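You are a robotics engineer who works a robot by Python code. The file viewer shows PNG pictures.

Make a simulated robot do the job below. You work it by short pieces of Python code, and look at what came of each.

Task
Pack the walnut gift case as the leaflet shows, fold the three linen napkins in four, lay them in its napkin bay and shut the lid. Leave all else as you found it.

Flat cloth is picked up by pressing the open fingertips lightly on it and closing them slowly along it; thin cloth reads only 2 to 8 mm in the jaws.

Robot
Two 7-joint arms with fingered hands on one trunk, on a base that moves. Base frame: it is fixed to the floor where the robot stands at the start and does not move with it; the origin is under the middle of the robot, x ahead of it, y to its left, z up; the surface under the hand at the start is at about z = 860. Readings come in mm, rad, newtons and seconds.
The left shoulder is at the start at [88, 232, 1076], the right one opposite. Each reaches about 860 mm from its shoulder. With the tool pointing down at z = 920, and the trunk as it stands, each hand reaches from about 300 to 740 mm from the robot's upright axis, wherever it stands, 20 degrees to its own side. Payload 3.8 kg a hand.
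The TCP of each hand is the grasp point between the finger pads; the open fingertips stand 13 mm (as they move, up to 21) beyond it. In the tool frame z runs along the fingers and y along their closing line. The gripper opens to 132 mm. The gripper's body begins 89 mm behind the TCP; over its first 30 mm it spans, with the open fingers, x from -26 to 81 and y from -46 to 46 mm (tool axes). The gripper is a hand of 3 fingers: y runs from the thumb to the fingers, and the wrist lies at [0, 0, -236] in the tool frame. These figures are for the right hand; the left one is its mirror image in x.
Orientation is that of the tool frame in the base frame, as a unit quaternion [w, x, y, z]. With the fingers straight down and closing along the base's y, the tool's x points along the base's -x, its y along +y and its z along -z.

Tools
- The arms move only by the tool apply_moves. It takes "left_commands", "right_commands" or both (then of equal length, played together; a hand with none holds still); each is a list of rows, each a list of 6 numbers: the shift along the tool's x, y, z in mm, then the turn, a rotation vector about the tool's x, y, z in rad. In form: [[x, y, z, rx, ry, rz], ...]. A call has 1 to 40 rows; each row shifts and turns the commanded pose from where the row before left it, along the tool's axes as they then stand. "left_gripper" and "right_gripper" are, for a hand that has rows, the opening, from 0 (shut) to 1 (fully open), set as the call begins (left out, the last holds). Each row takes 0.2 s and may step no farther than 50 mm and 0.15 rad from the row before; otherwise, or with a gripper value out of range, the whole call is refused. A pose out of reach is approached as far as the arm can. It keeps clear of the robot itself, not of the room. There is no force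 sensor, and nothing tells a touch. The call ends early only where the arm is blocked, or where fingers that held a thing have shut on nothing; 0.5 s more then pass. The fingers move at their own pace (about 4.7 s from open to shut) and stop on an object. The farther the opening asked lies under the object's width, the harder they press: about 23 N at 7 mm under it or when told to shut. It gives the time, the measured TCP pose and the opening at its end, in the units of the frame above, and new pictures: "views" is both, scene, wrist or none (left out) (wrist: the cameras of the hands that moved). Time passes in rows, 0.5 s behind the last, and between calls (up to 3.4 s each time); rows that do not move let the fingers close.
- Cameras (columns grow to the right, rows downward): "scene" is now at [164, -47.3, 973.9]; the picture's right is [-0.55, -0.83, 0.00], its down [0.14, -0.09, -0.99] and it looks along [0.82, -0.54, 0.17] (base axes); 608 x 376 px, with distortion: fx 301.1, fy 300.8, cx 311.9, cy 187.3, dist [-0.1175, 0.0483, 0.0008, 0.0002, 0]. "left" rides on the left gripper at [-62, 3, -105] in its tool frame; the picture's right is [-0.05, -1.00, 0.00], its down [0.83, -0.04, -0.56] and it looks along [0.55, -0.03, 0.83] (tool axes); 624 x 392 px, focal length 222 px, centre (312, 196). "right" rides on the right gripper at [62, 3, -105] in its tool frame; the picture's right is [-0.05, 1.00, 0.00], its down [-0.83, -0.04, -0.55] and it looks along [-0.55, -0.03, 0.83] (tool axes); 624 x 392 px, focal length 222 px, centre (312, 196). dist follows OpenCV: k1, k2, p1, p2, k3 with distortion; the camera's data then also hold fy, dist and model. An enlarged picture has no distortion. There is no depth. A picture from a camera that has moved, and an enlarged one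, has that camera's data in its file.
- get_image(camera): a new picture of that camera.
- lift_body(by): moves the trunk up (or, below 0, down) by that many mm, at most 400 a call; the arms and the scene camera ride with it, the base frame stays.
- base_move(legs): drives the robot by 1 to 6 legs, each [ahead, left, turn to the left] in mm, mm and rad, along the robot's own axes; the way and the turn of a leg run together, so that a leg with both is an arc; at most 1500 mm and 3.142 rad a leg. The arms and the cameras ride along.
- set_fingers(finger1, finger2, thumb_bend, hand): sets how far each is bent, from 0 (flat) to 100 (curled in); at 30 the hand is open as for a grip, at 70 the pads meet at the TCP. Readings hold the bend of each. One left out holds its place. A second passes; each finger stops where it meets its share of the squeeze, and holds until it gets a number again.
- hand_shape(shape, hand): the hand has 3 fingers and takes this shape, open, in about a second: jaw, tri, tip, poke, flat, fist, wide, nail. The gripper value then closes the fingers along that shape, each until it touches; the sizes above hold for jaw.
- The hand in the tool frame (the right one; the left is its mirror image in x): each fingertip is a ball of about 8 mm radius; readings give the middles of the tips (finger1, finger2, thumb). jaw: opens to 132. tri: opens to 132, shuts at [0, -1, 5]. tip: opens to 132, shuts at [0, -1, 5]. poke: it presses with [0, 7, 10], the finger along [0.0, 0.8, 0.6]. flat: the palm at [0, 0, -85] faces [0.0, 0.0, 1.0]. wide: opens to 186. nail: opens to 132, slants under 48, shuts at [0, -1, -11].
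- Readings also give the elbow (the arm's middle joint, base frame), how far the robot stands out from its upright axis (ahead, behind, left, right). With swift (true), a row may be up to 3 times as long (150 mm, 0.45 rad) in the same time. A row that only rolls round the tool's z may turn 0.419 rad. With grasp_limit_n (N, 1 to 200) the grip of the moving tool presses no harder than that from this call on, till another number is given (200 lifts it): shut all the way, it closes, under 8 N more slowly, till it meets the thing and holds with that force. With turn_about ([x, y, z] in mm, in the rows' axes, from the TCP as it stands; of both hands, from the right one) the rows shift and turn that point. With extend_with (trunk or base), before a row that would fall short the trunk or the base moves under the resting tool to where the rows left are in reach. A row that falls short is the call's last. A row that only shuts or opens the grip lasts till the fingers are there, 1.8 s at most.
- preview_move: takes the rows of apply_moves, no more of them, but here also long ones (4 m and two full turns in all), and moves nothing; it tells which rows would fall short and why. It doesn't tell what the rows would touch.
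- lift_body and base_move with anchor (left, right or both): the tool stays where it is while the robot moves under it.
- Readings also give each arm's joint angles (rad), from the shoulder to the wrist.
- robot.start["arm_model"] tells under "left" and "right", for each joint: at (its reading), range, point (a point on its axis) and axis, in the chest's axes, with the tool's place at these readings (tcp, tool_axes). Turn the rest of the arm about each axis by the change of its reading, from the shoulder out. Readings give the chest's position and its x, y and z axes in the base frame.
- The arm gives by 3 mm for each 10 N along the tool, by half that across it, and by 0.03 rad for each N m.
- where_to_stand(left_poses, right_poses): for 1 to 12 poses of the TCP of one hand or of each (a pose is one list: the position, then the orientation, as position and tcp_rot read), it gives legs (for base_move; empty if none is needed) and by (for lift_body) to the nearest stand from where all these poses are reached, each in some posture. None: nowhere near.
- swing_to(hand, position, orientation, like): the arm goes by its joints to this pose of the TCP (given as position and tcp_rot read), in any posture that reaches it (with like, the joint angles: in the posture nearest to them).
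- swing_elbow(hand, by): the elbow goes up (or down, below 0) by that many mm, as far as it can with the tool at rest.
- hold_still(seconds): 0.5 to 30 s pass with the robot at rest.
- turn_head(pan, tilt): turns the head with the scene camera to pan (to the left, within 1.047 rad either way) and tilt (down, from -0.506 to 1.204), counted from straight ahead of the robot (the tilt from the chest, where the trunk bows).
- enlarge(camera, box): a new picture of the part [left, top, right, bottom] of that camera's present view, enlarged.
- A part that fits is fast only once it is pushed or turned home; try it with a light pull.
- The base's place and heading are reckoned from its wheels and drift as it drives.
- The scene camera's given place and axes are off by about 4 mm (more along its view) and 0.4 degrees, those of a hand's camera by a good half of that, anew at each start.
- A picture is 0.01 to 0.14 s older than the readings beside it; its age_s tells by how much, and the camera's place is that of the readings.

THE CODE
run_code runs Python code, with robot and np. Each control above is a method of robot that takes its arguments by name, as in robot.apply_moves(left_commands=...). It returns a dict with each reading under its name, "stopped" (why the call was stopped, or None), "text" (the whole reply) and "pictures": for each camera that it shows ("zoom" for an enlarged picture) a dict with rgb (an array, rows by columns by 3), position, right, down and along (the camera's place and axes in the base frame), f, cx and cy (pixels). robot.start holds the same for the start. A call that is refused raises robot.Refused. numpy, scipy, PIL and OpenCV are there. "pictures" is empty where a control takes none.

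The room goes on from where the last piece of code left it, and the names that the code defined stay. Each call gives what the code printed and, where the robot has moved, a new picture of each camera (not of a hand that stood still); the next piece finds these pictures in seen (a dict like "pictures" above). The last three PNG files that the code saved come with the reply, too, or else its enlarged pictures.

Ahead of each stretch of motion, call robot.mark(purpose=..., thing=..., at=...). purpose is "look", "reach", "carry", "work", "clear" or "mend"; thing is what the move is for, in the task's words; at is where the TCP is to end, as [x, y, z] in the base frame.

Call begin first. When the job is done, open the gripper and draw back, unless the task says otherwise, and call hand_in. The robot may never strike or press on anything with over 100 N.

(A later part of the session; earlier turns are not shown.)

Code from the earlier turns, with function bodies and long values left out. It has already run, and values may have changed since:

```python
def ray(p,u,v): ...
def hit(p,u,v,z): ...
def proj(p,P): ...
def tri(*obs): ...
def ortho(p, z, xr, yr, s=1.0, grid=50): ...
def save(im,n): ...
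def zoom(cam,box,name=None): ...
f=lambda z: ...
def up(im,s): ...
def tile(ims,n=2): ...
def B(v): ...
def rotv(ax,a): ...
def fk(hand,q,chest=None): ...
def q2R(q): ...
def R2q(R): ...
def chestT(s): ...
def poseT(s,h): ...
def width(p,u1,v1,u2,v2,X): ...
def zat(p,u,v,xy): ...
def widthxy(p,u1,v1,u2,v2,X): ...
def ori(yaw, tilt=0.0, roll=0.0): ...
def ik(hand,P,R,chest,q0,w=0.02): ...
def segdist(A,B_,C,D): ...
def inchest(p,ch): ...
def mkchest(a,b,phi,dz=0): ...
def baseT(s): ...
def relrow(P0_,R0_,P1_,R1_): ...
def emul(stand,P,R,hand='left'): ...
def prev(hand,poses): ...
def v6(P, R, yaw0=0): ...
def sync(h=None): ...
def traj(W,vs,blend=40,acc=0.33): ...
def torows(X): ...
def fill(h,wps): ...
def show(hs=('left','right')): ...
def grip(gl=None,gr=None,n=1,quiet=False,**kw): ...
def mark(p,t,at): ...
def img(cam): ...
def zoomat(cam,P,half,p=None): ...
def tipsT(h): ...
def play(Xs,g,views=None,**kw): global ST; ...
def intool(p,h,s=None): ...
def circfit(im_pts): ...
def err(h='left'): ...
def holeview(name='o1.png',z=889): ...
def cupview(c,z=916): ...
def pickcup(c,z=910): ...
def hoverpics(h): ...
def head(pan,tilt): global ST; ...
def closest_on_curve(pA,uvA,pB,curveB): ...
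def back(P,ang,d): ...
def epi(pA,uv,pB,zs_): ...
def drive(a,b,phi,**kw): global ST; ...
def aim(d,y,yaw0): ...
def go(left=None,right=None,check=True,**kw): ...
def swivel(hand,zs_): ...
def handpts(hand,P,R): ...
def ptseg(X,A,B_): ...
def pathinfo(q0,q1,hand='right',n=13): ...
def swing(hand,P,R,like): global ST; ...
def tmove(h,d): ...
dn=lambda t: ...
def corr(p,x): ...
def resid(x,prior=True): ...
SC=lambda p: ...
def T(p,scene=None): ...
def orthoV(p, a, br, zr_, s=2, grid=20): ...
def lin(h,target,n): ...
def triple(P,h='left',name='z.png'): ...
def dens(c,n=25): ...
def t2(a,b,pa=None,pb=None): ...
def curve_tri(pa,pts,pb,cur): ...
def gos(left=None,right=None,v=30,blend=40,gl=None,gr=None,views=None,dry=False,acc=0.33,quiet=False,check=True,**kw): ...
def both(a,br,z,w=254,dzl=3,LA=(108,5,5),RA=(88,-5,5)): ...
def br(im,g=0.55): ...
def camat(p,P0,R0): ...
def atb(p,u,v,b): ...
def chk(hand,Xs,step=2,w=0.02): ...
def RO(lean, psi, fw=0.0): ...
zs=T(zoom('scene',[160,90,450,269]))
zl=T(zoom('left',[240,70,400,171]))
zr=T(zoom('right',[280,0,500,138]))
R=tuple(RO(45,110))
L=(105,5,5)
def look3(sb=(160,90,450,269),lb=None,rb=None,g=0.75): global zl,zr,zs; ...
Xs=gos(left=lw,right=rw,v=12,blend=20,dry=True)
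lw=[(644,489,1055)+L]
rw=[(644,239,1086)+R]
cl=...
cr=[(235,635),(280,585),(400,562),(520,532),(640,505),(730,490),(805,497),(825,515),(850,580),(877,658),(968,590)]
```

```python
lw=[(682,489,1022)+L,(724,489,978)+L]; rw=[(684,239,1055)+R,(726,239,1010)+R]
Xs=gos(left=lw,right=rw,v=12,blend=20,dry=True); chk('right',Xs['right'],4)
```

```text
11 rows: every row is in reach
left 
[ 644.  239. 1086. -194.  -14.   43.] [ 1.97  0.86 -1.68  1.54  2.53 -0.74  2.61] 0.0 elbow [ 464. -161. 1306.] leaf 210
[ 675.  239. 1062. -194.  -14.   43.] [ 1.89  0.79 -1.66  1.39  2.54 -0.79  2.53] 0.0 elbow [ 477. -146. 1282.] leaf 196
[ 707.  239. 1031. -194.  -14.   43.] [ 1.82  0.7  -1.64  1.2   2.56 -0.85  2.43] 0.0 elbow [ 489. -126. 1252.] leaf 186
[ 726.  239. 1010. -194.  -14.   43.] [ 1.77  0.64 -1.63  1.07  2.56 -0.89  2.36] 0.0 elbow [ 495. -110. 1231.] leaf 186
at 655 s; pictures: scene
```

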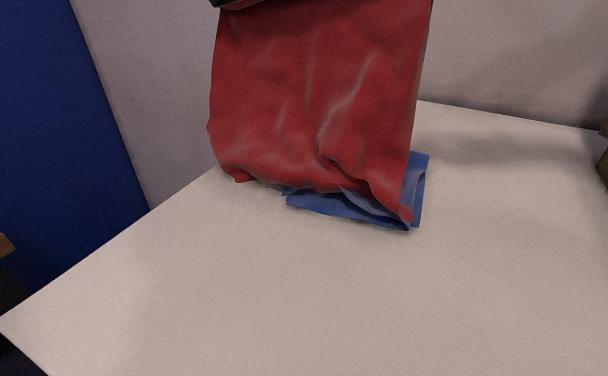

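```python
mark('work','red napkin, first fold',(726,239,1010))
gos(left=lw,right=rw,v=12,blend=20)
look3(sb=(190,70,470,243),lb=(100,40,420,241),rb=(260,20,580,221))
```

```text
left at [722.6 488.8 977.3 105.1   4.8   4.9] err [-1.4 -0.2 -0.7  0.1 -0.2 -0.1] w 0.0 q [ 1.34  1.   -0.88  1.26  1.42 -1.62 -2.38] elbow [ 424.  615. 1165.] tips [[-12.4, 5.7, 5.4], [11.5, 4.2, 6.3], [-0.1, -6.3, 4.6]]
right at [ 726.2  240.  1010.5 -194.5  -14.    43.3] err [ 0.2  1.   0.5 -0.  -0.   0.1] w 0.0 q [ 1.73  0.64 -1.53  1.07  2.46 -0.92  2.41] elbow [ 496. -114. 1220.] tips [[12.3, 0.3, 3.9], [-11.2, 3.9, 5.6], [0.2, 2.7, 0.9]]
t 657.2 stopped None chest [ 132.  177. 1179.]
at 658 s; pictures: scene, right, left, s.png, l.png, r.png
```

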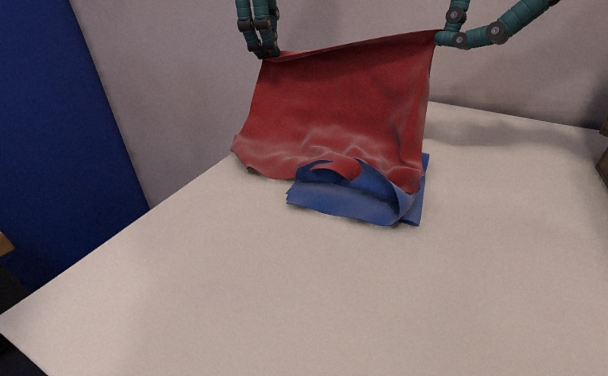

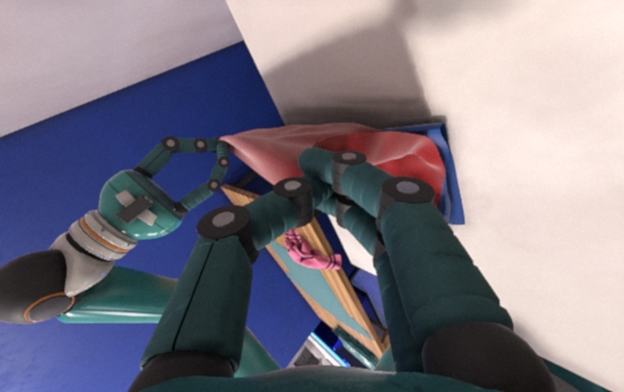

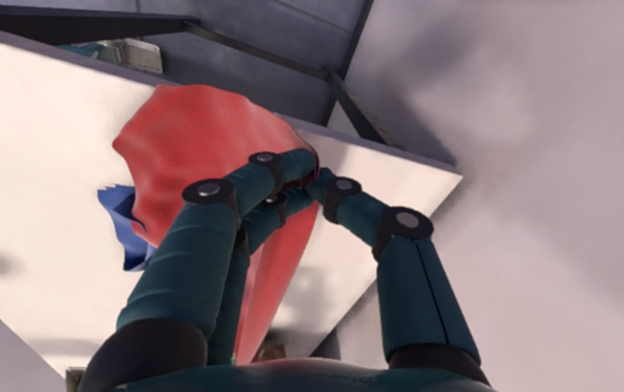

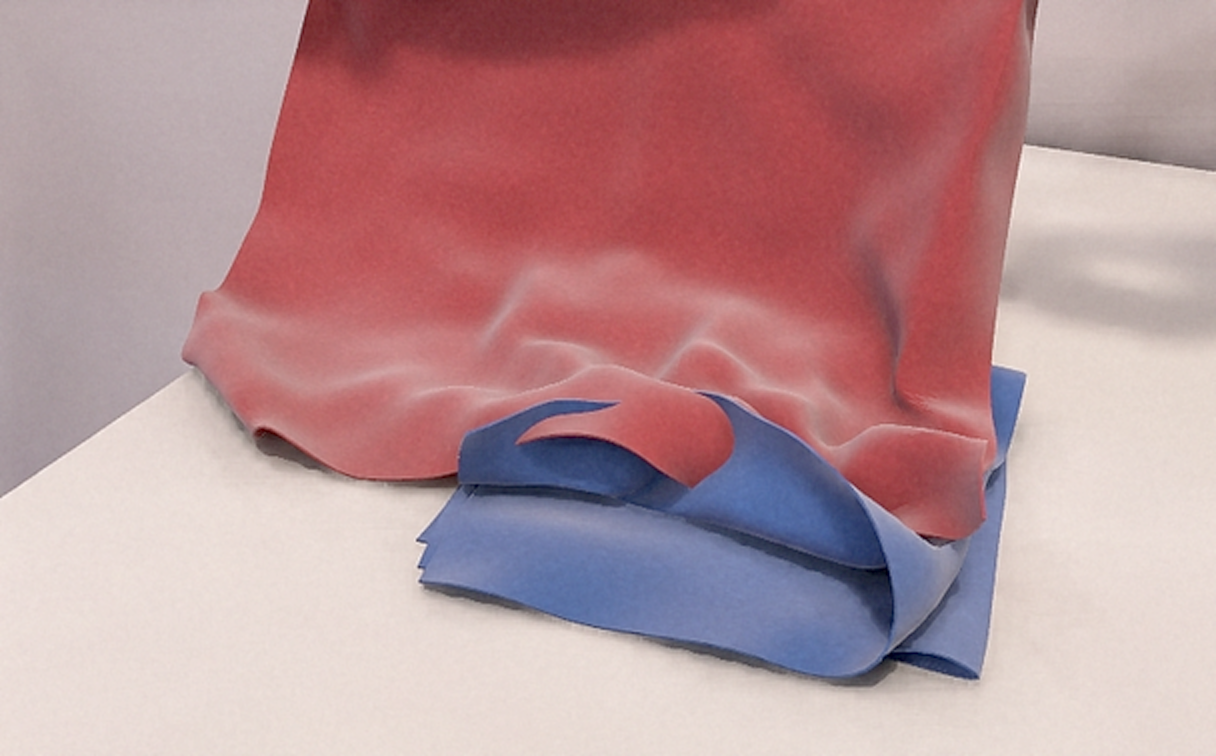

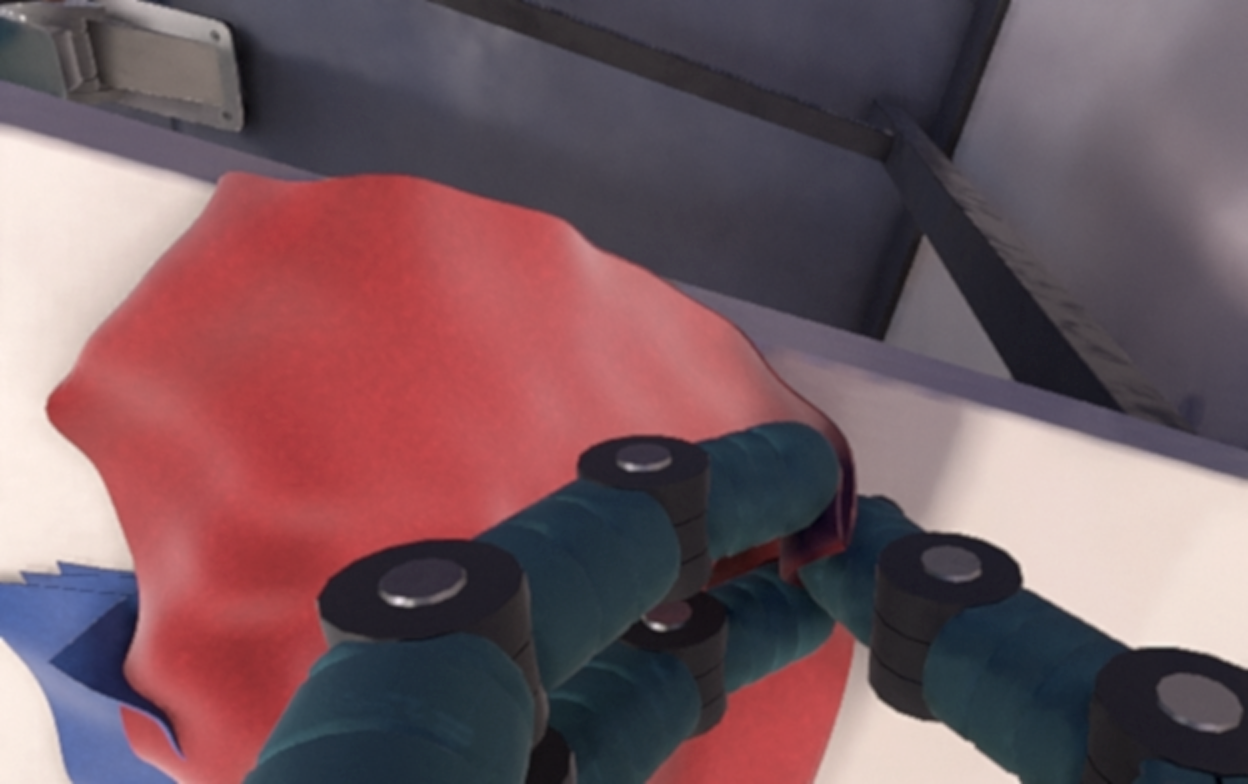

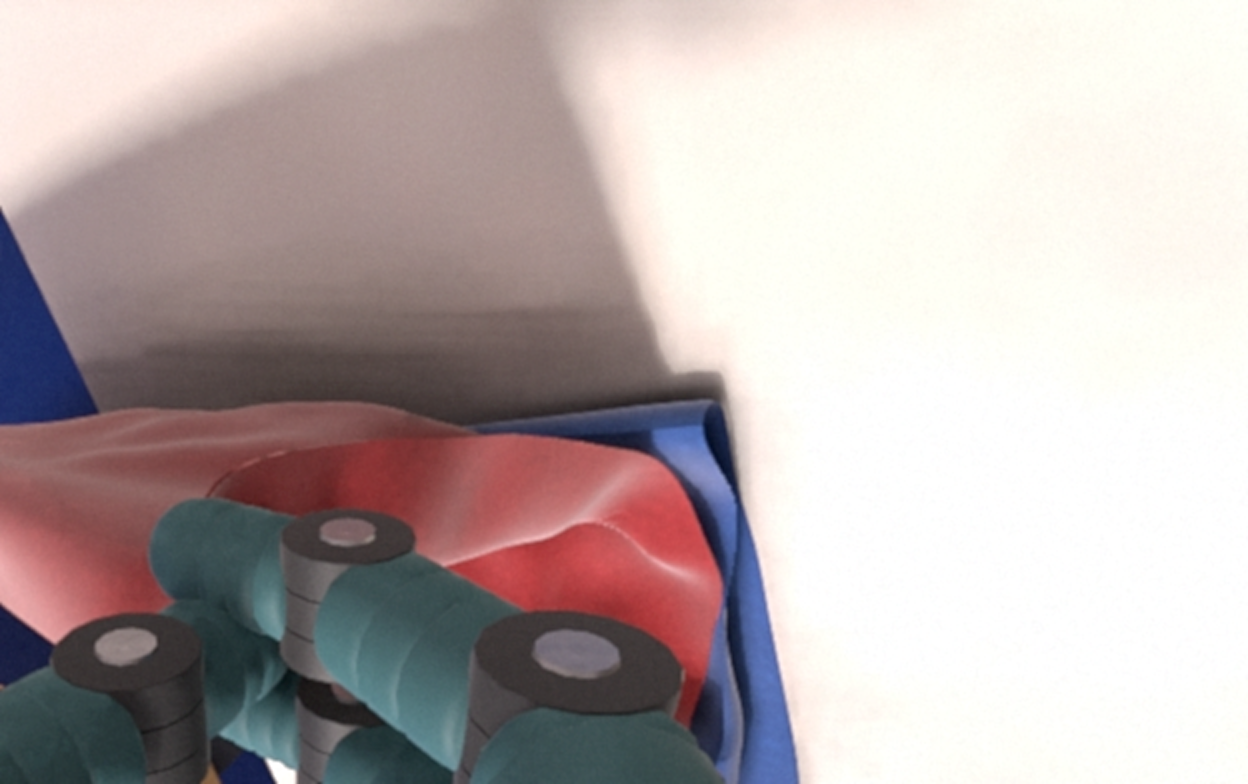

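```python
print('P',t2((465,432),(52,662),zs,zl),t2((458,482),(135,592),zs,zl))
print('tongue l',t2((518,442),(125,680),zs,zl),'cross',t2((622,403),(180,752),zs,zl))
print('bend',t2((255,432),(48,405),zs,zl),'side',t2((183,358),(228,175),zs,zl),t2((204,292),(400,176),zs,zl))
cl=[(850,470),(800,395),(730,320),(650,272),(595,245),(560,217),(480,198),(400,176),(300,181),(228,175)]
curve_tri(zs,[(306,5),(285,100),(262,205),(240,255),(218,290),(204,292)],zl,cl)
cr=[(215,490),(270,455),(400,438),(520,434),(650,450),(690,500),(722,580),(712,650),(690,720)]
curve_tri(zs,[(1035,5),(1020,160),(1000,280),(991,370),(992,440),(985,500)],zr,cr)
print('blue far right',t2((1025,372),(718,403),zs,zr))
print([hit(zs,u/2,v/2,863).round(0) for u,v in [(420,582),(850,677),(978,678),(400,480)]])
```

```text
P (array([563.37, 352.95, 891.89]), [1.6, 1.6]) (array([572.21, 360.8 , 868.86]), [1.6, 1.6])
tongue l (array([575.2 , 343.46, 885.16]), [2.1, 2.1]) cross (array([590.94, 323.03, 892.7 ]), [0.0, 0.0])
bend (array([563.14, 419.75, 873.78]), [2.5, 2.5]) side (array([601.45, 479.92, 864.  ]), [1.3, 1.3]) (array([635.43, 494.13, 870.43]), [3.6, 3.6])
(306, 5) [716. 502. 946.] 0.2
(285, 100) [697. 501. 918.] 0.2
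(262, 205) [672. 498. 887.] 0.0
(240, 255) [651. 494. 877.] 0.0
(218, 290) [632. 490. 873.] 0.1
(204, 292) [622. 487. 877.] 0.0
(1035, 5) [732. 257. 967.] 0.4
(1020, 160) [714. 250. 929.] 0.4
(1000, 280) [697. 247. 899.] 0.5
(991, 370) [682. 242. 877.] 0.2
(992, 440) [659. 236. 867.] 0.0
(985, 500) [635. 233. 862.] 0.5
blue far right (array([690.05, 229.83, 872.75]), [3.4, 3.4])
[array([535., 353., 863.]), array([548., 247., 863.]), array([560., 221., 863.]), array([572., 381., 863.])]
at 658 s; pictures: none, as the robot has not moved
```

```python
lw=[(684,489,978)+L,(630,488,966)+L]; rw=[(680,238,1010)+R,(615,238,1000)+R]
Xs=gos(left=lw,right=rw,v=12,blend=20,dry=True); chk('right',Xs['right'],4)
mark('work','red napkin, first fold',(615,238,1000))
gos(left=lw,right=rw,v=12,blend=20)
look3(sb=(190,70,470,243),lb=(160,40,480,241),rb=(260,20,580,221))
```

```text
11 rows: every row is in reach
left 
[ 726.  239. 1010. -194.  -14.   43.] [ 1.73  0.64 -1.54  1.07  2.46 -0.92  2.41] 0.0 elbow [ 496. -114. 1220.] leaf 176
[ 687.  238. 1010. -194.  -14.   43.] [ 1.75  0.75 -1.58  1.33  2.43 -0.79  2.51] 0.0 elbow [ 488. -144. 1235.] leaf 162
[ 643.  238. 1004. -194.  -14.   43.] [ 1.79  0.83 -1.64  1.56  2.38 -0.65  2.62] 0.0 elbow [ 478. -166. 1251.] leaf 160
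[ 615.  238. 1000. -194.  -14.   43.] [ 1.82  0.87 -1.69  1.69  2.34 -0.57  2.69] 0.0 elbow [ 473. -175. 1261.] leaf 164
left at [628.  488.3 965.4 105.1   4.8   4.9] err [-2.   0.3 -0.6  0.1 -0.2 -0.1] w 0.0 q [ 1.16  1.24 -0.83  1.75  1.5  -1.57 -2.15] elbow [ 362.  675. 1166.] tips [[-12.4, 5.7, 5.4], [11.9, 3.4, 6.0], [-0.9, -5.4, 3.9]]
right at [ 616.1  239.6 1001.  -194.6  -13.9   43.2] err [ 1.1  1.6  1.  -0.2  0.1 -0. ] w 0.0 q [ 1.82  0.87 -1.68  1.69  2.33 -0.56  2.7 ] elbow [ 474. -174. 1261.] tips [[12.3, 0.3, 3.9], [-11.2, 3.9, 5.6], [0.2, 2.7, 0.9]]
t 660.2 stopped None chest [ 132.  177. 1179.]
at 660 s; pictures: scene, right, left, s.png, l.png, r.png
```

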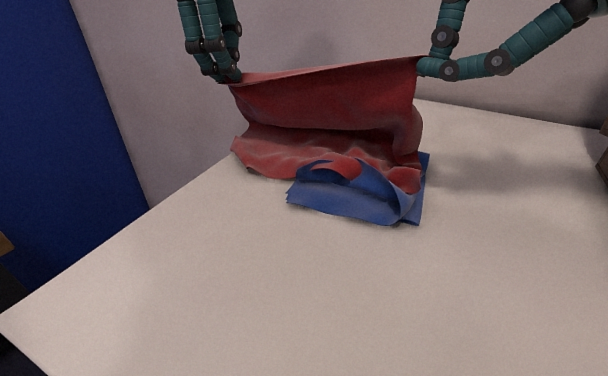

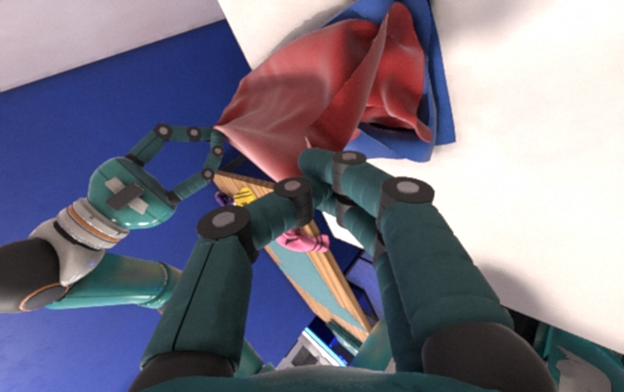

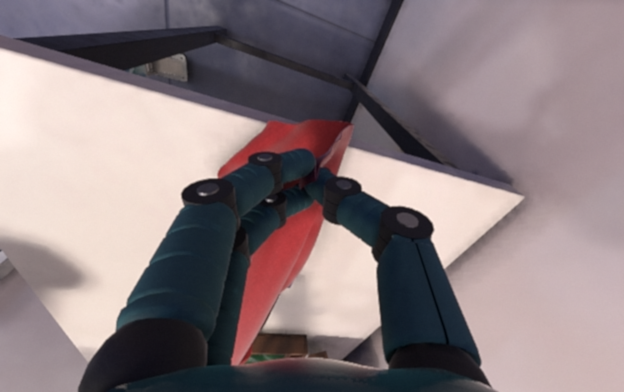

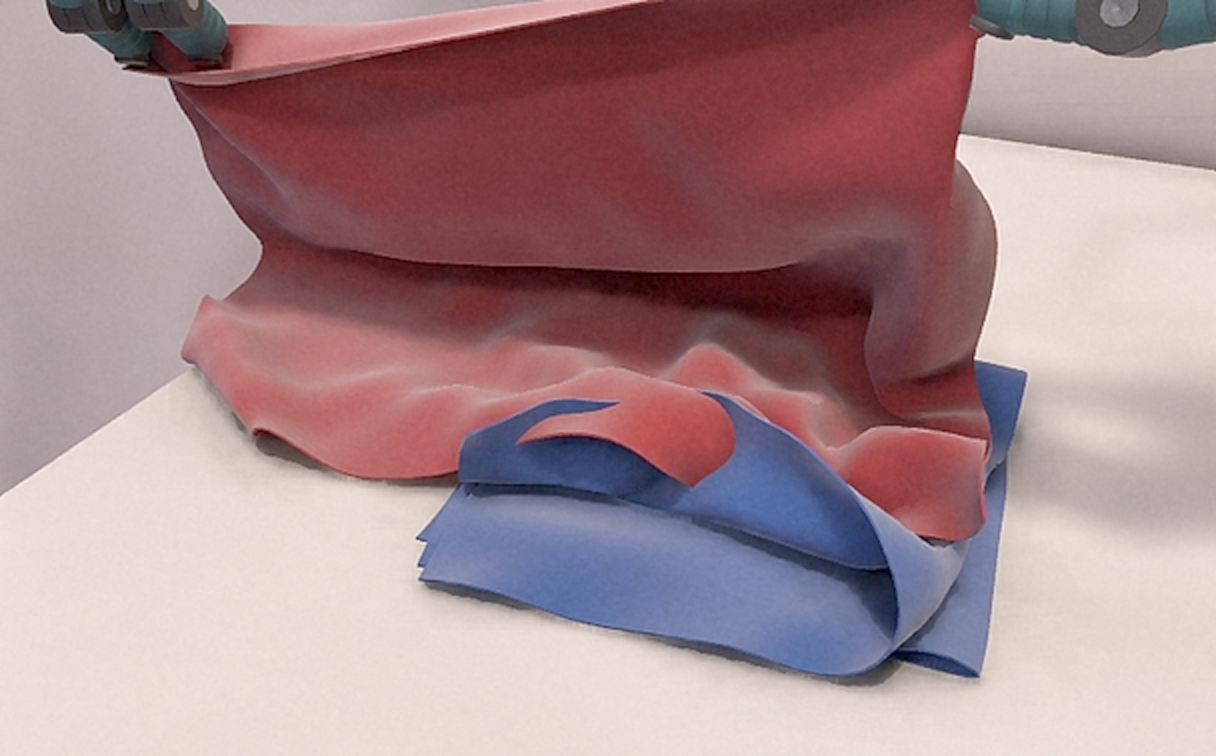

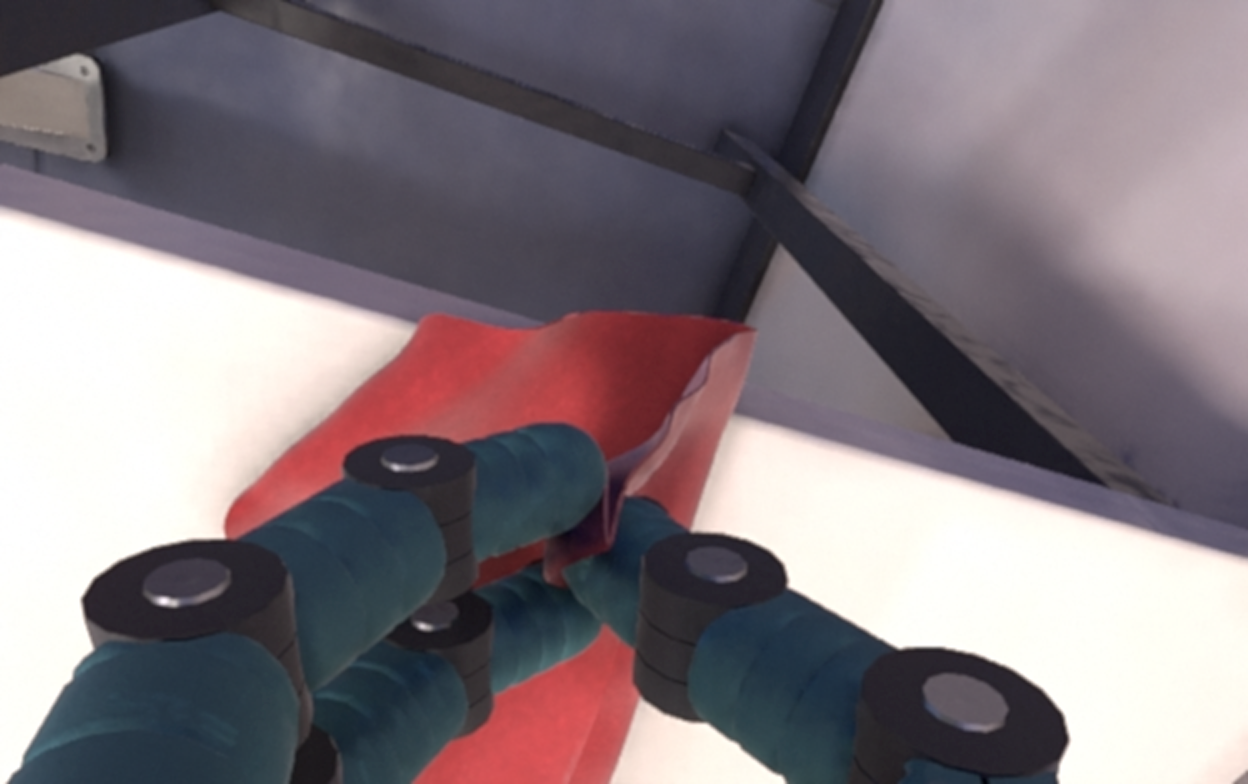

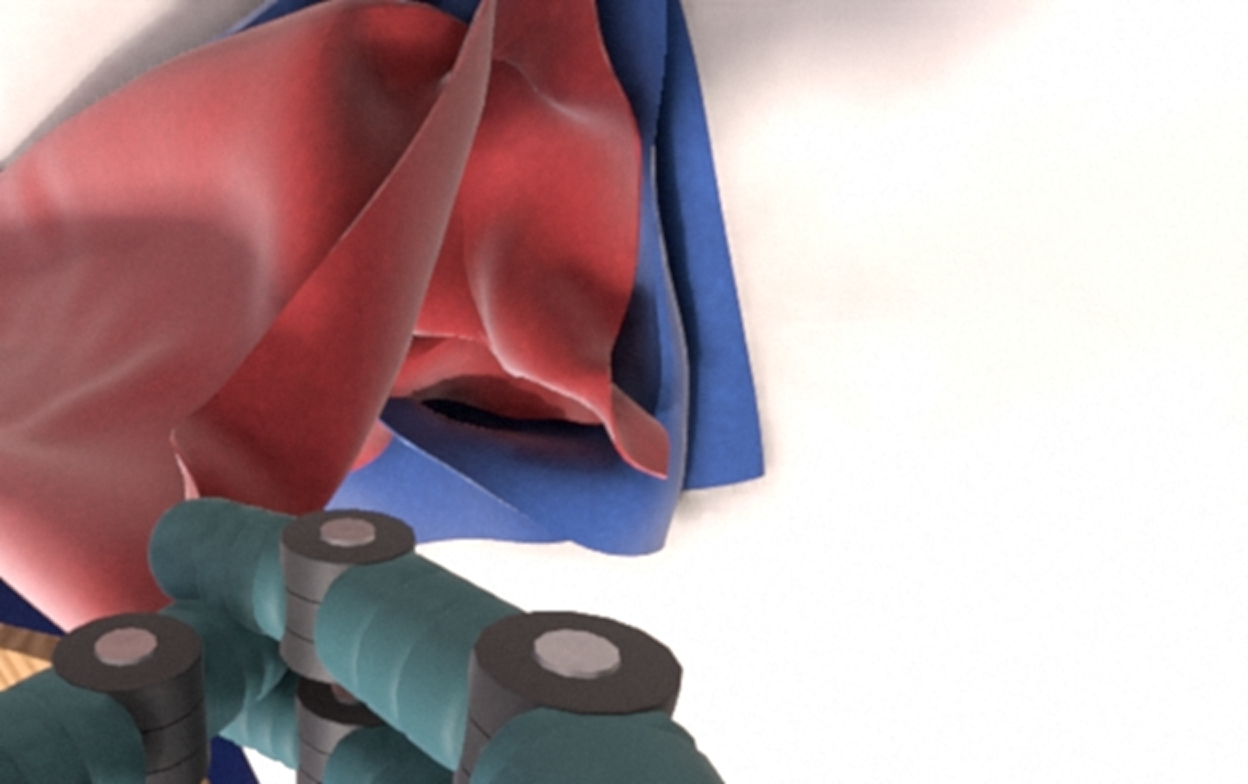

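```python
lw=[(597,487,1056)+L,(542,486,1104)+L,(498,486,1103)+L,(540,491,1098)+L,(582,492,1077)+L,(614,490,1054)+L,(638,489,1046)+L,(660,489,1018)+L]
rw=[(592,237,1090)+R,(542,236,1137)+R,(500,236,1135)+R,(542,242,1132)+R,(584,243,1113)+R,(616,240,1090)+R,(640,239,1082)+R,(662,239,1054)+R]
Xs=gos(left=lw[:3],right=rw[:3],v=18,blend=25,dry=True); chk('right',Xs['right'],4)
mark('mend','red napkin, linked hem',(500,236,1135))
gos(left=lw[:3],right=rw[:3],v=18,blend=25)
look3(lb=(200,50,460,213),rb=(200,0,480,176))
```

```text
13 rows: every row is in reach
left 
[ 615.  238. 1000. -194.  -14.   43.] [ 1.82  0.87 -1.68  1.69  2.34 -0.57  2.69] 0.0 elbow [ 473. -176. 1260.] leaf 163
[ 601.  237. 1057. -194.  -14.   43.] [ 1.92  0.93 -1.66  1.76  2.37 -0.62  2.77] 0.0 elbow [ 460. -184. 1295.] leaf 191
[ 567.  236. 1114. -194.  -14.   43.] [ 2.05  1.01 -1.65  1.87  2.39 -0.65  2.88] 0.0 elbow [ 438. -195. 1333.] leaf 226
[ 507.  236. 1135. -194.  -14.   43.] [ 2.22  1.08 -1.74  2.07  2.41 -0.54  3.  ] 0.0 elbow [ 408. -204. 1373.] leaf 265
[ 500.  236. 1135. -194.  -14.   43.] [ 2.25  1.08 -1.76  2.1   2.42 -0.52  3.  ] 0.0 elbow [ 404. -204. 1379.] leaf 271
left at [ 496.7  486.  1102.6  105.1    4.6    5.1] err [-1.3  0.  -0.4  0.1 -0.4  0.1] w 0.0 q [ 1.25  1.6  -0.61  2.15  1.9  -1.72 -1.94] elbow [ 281.  713. 1251.] tips [[-11.5, 3.6, 4.8], [11.9, 3.4, 6.0], [-0.3, -6.2, 3.8]]
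right at [ 500.1  237.4 1135.5 -194.6  -14.    43.4] err [ 0.1  1.4  0.5 -0.2 -0.   0.2] w 0.0 q [ 2.24  1.08 -1.74  2.1   2.4  -0.52  3.03] elbow [ 406. -204. 1376.] tips [[12.3, 0.3, 3.9], [-11.2, 3.9, 5.6], [0.2, 2.7, 0.9]]
t 663.6 stopped None chest [ 132.  177. 1179.]
at 665 s; pictures: scene, right, left, s.png, l.png, r.png
```

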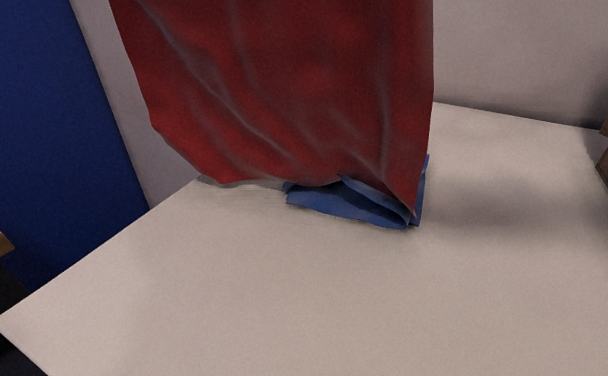

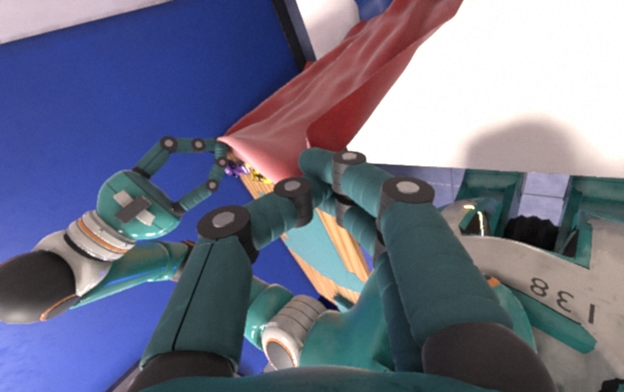

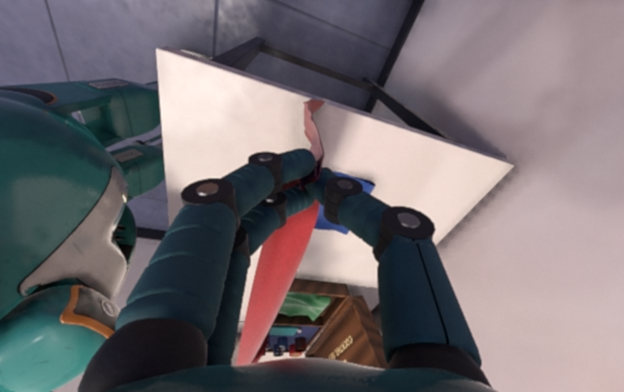

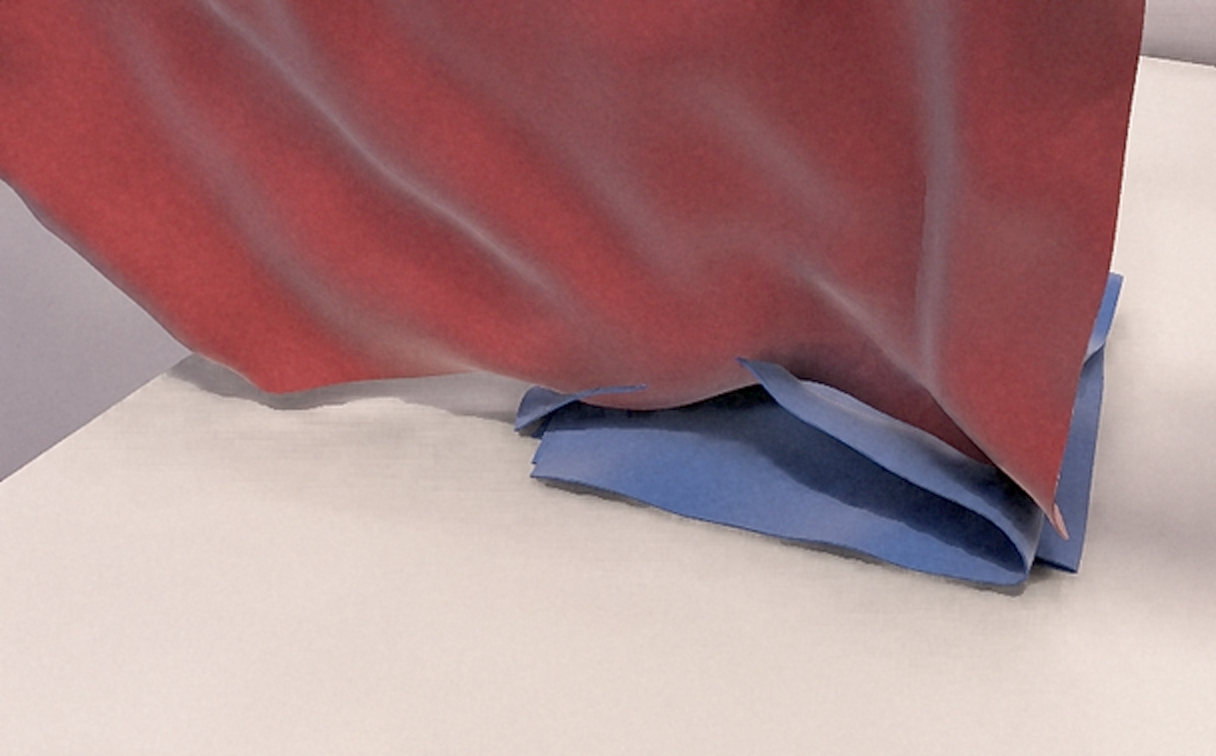

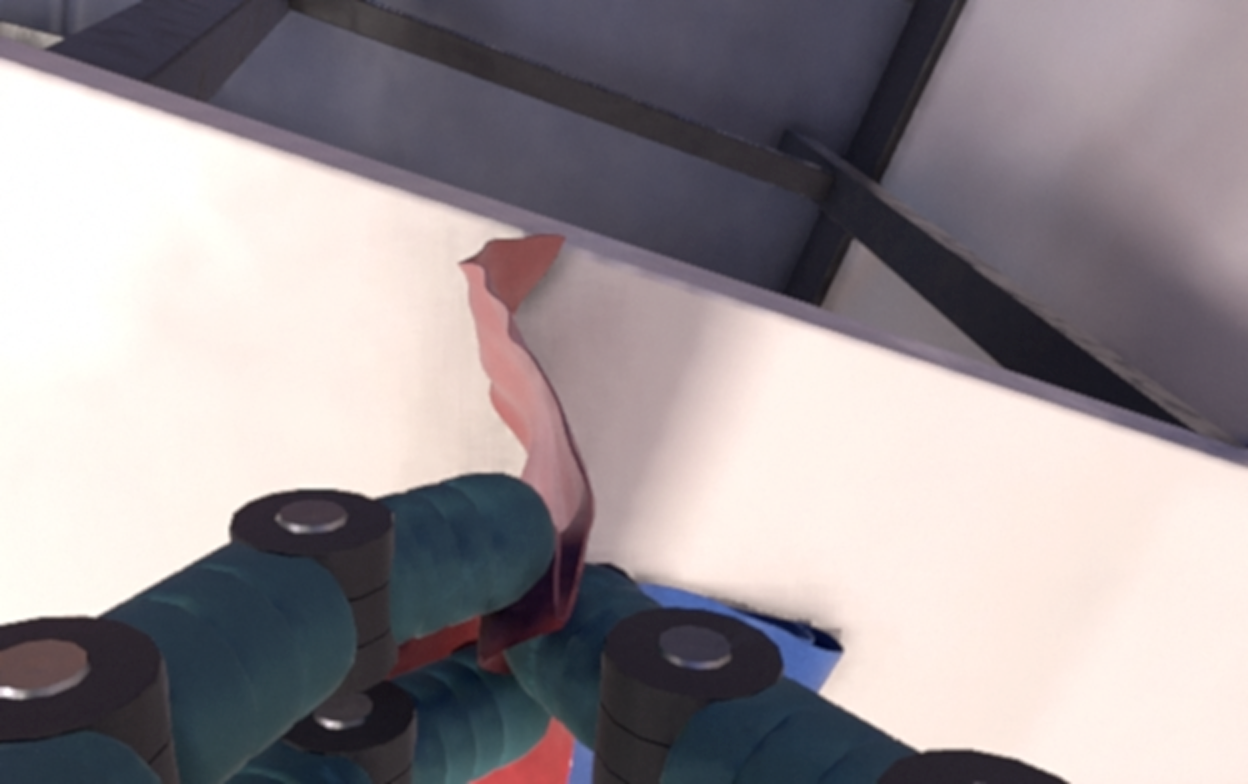

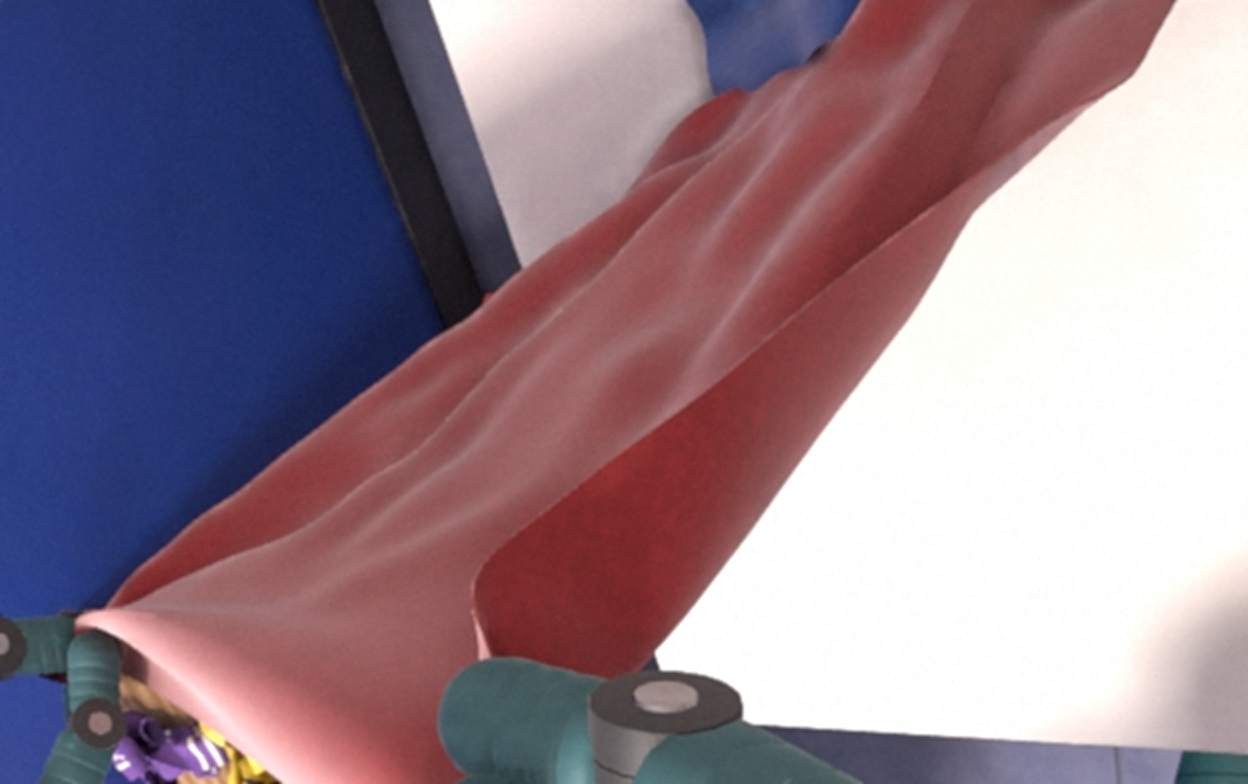

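```python
lw=[(512,495,1098)+L,(528,496,1082)+L,(582,493,1070)+L,(614,490,1052)+L,(636,489,1043)+L,(657,489,1016)+L]
rw=[(516,244,1134)+R,(536,247,1127)+R,(584,244,1112)+R,(616,240,1090)+R,(638,239,1080)+R,(659,239,1053)+R]
Xs=gos(left=lw,right=rw,v=12,blend=15,dry=True); chk('right',Xs['right'],6)
print(np.linalg.norm(Xs['left'][:,:3]-Xs['right'][:,:3],axis=1).round(0))
mark('work','red napkin, first fold',(659,239,1053))
gos(left=lw,right=rw,v=12,blend=15)
look3(sb=(190,70,470,243),lb=(130,40,420,222),rb=(260,20,560,208))
```

```text
17 rows: every row is in reach
left 
[ 500.  236. 1135. -194.  -14.   43.] [ 2.25  1.08 -1.76  2.1   2.42 -0.52  3.  ] 0.0 elbow [ 404. -204. 1379.] leaf 271
[ 559.  246. 1120. -194.  -14.   43.] [ 2.13  0.99 -1.72  1.88  2.46 -0.6   2.86] 0.0 elbow [ 434. -185. 1351.] leaf 245
[ 620.  240. 1089. -194.  -14.   43.] [ 1.99  0.91 -1.68  1.65  2.48 -0.69  2.7 ] 0.0 elbow [ 458. -172. 1313.] leaf 212
[ 659.  239. 1053. -194.  -14.   43.] [ 1.89  0.82 -1.65  1.48  2.49 -0.74  2.58] 0.0 elbow [ 475. -157. 1279.] leaf 189
[252. 253. 253. 253. 253. 253. 253. 253. 253. 253. 253. 253. 253. 253. 253. 253. 253. 253.]
left at [ 655.7  489.  1015.6  105.2    4.8    4.9] err [-1.3  0.  -0.4  0.2 -0.2 -0.1] w 0.0 q [ 1.3   1.2  -0.83  1.61  1.53 -1.67 -2.21] elbow [ 384.  659. 1186.] tips [[-12.0, 4.5, 5.9], [12.2, 4.0, 5.9], [0.3, -6.3, 4.1]]
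right at [ 659.5  239.7 1053.4 -194.6  -14.    43.3] err [ 0.5  0.7  0.4 -0.1 -0.1  0. ] w 0.0 q [ 1.88  0.82 -1.65  1.48  2.49 -0.74  2.58] elbow [ 475. -156. 1279.] tips [[12.3, 0.3, 3.9], [-11.2, 3.9, 5.6], [0.2, 2.7, 0.9]]
t 668.8 stopped None chest [ 132.  177. 1179.]
at 669 s; pictures: scene, right, left, s.png, l.png, r.png
```

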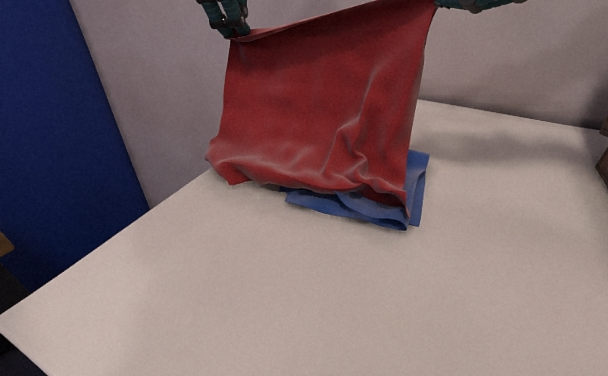

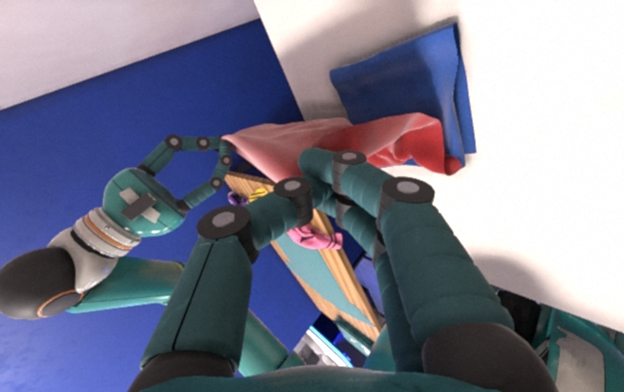

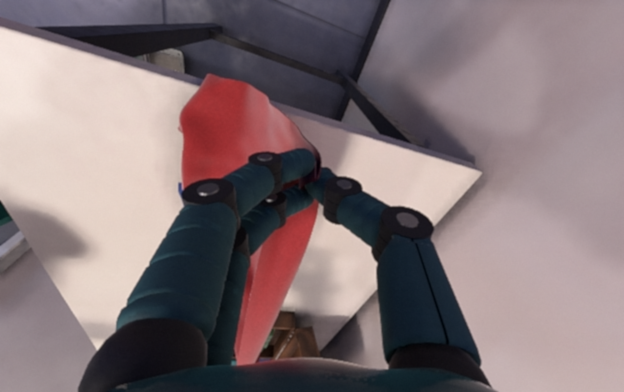

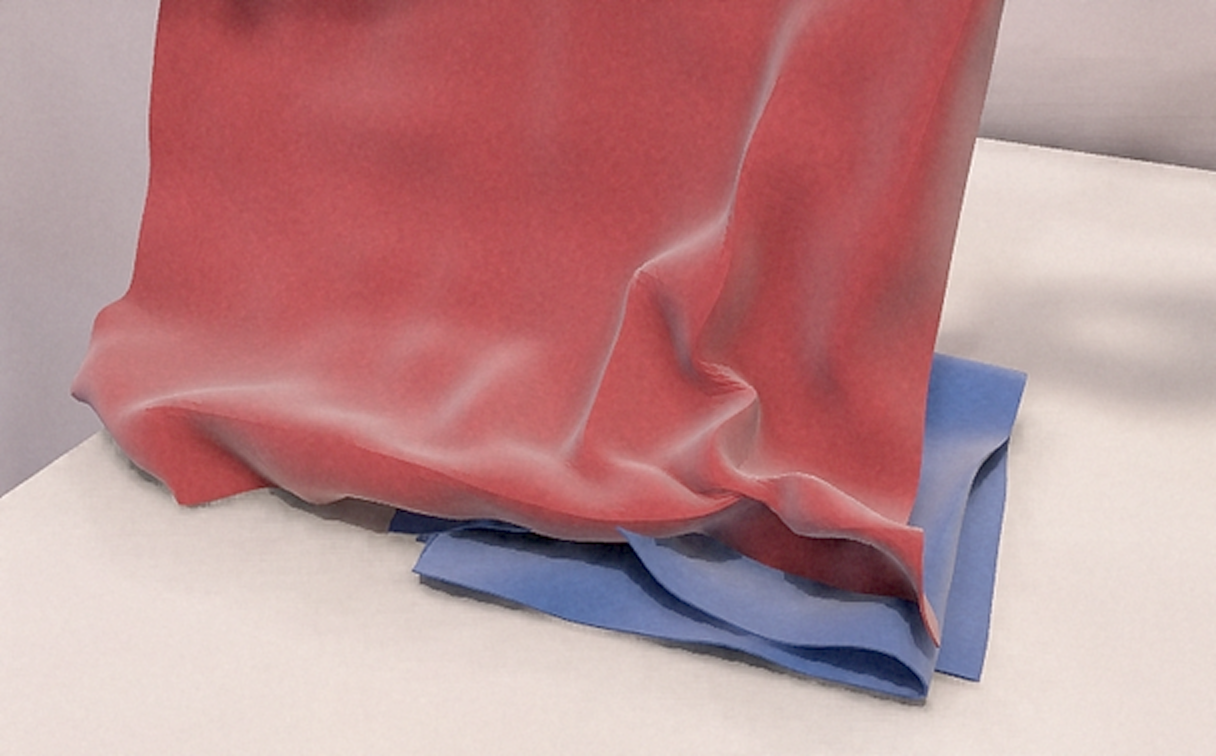

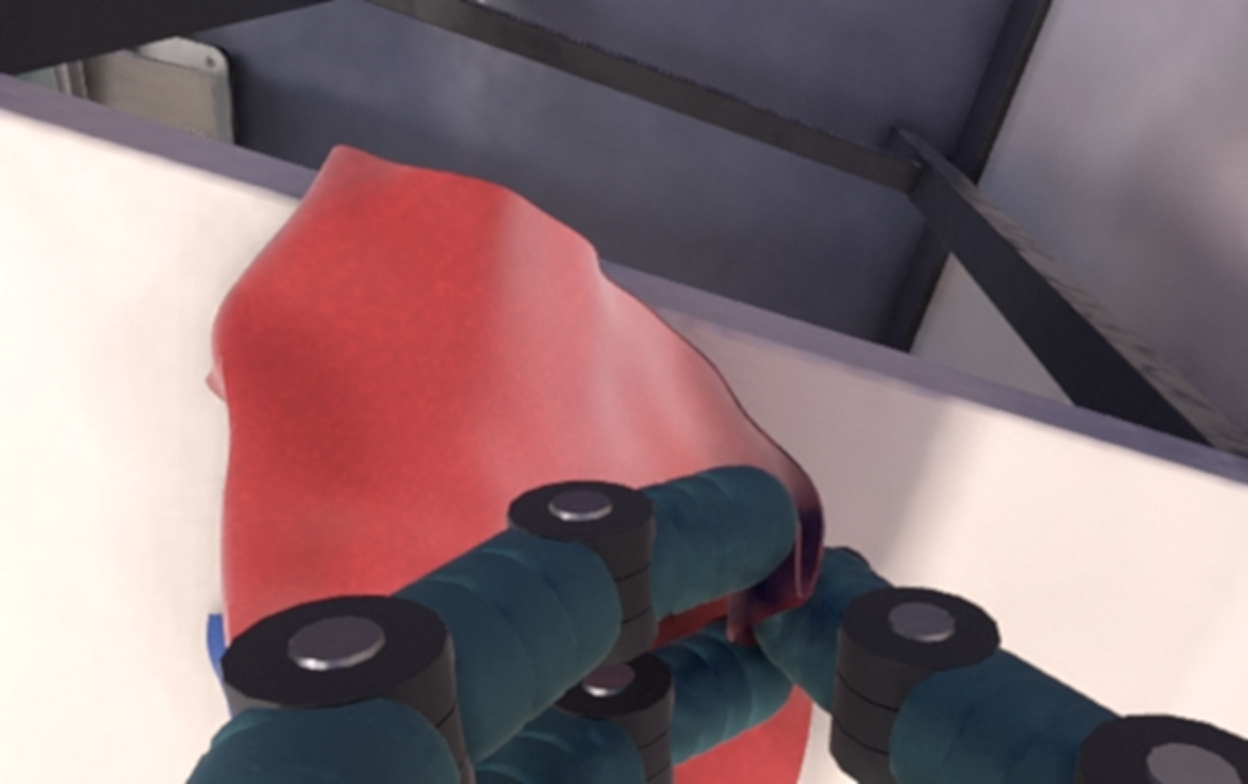

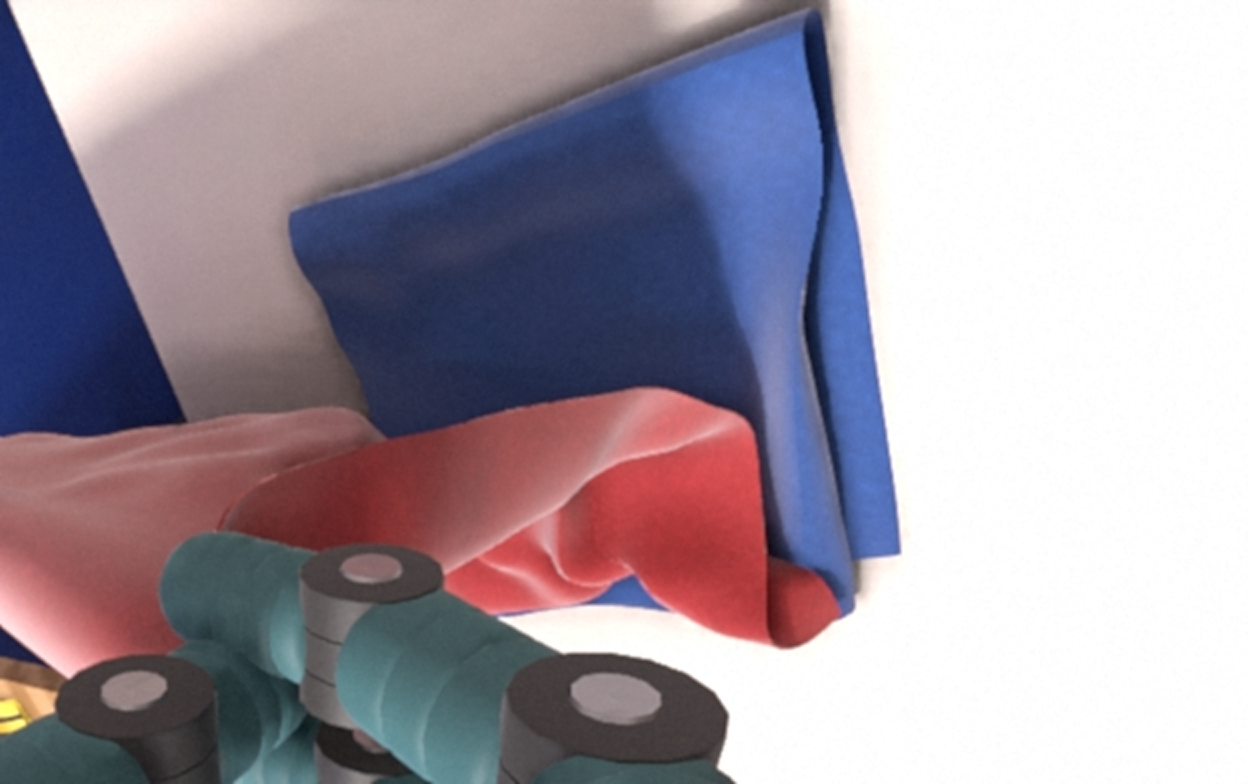

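```python
lw=[(707,488,975)+L]; rw=[(710,237,1010)+R]
gos(left=lw,right=rw,v=10,blend=15)
look3(sb=(190,70,470,243),lb=(100,40,420,241),rb=(260,20,580,221))
```

```text
left at [705.5 488.2 975.4 105.2   4.8   4.9] err [-1.5  0.2  0.4  0.2 -0.2 -0.1] w 0.0 q [ 1.31  1.05 -0.88  1.36  1.44 -1.61 -2.33] elbow [ 413.  628. 1165.] tips [[-12.0, 4.5, 5.9], [12.2, 4.0, 5.9], [0.3, -6.3, 4.1]]
right at [ 710.   238.2 1010.5 -194.5  -14.    43.4] err [ 0.   1.2  0.5 -0.  -0.   0.2] w 0.0 q [ 1.76  0.69 -1.6   1.18  2.5  -0.85  2.43] elbow [ 492. -126. 1232.] tips [[12.3, 0.3, 3.9], [-11.2, 3.9, 5.6], [0.2, 2.7, 0.9]]
t 670.9 stopped None chest [ 132.  177. 1179.]
at 671 s; pictures: scene, right, left, s.png, l.png, r.png
```

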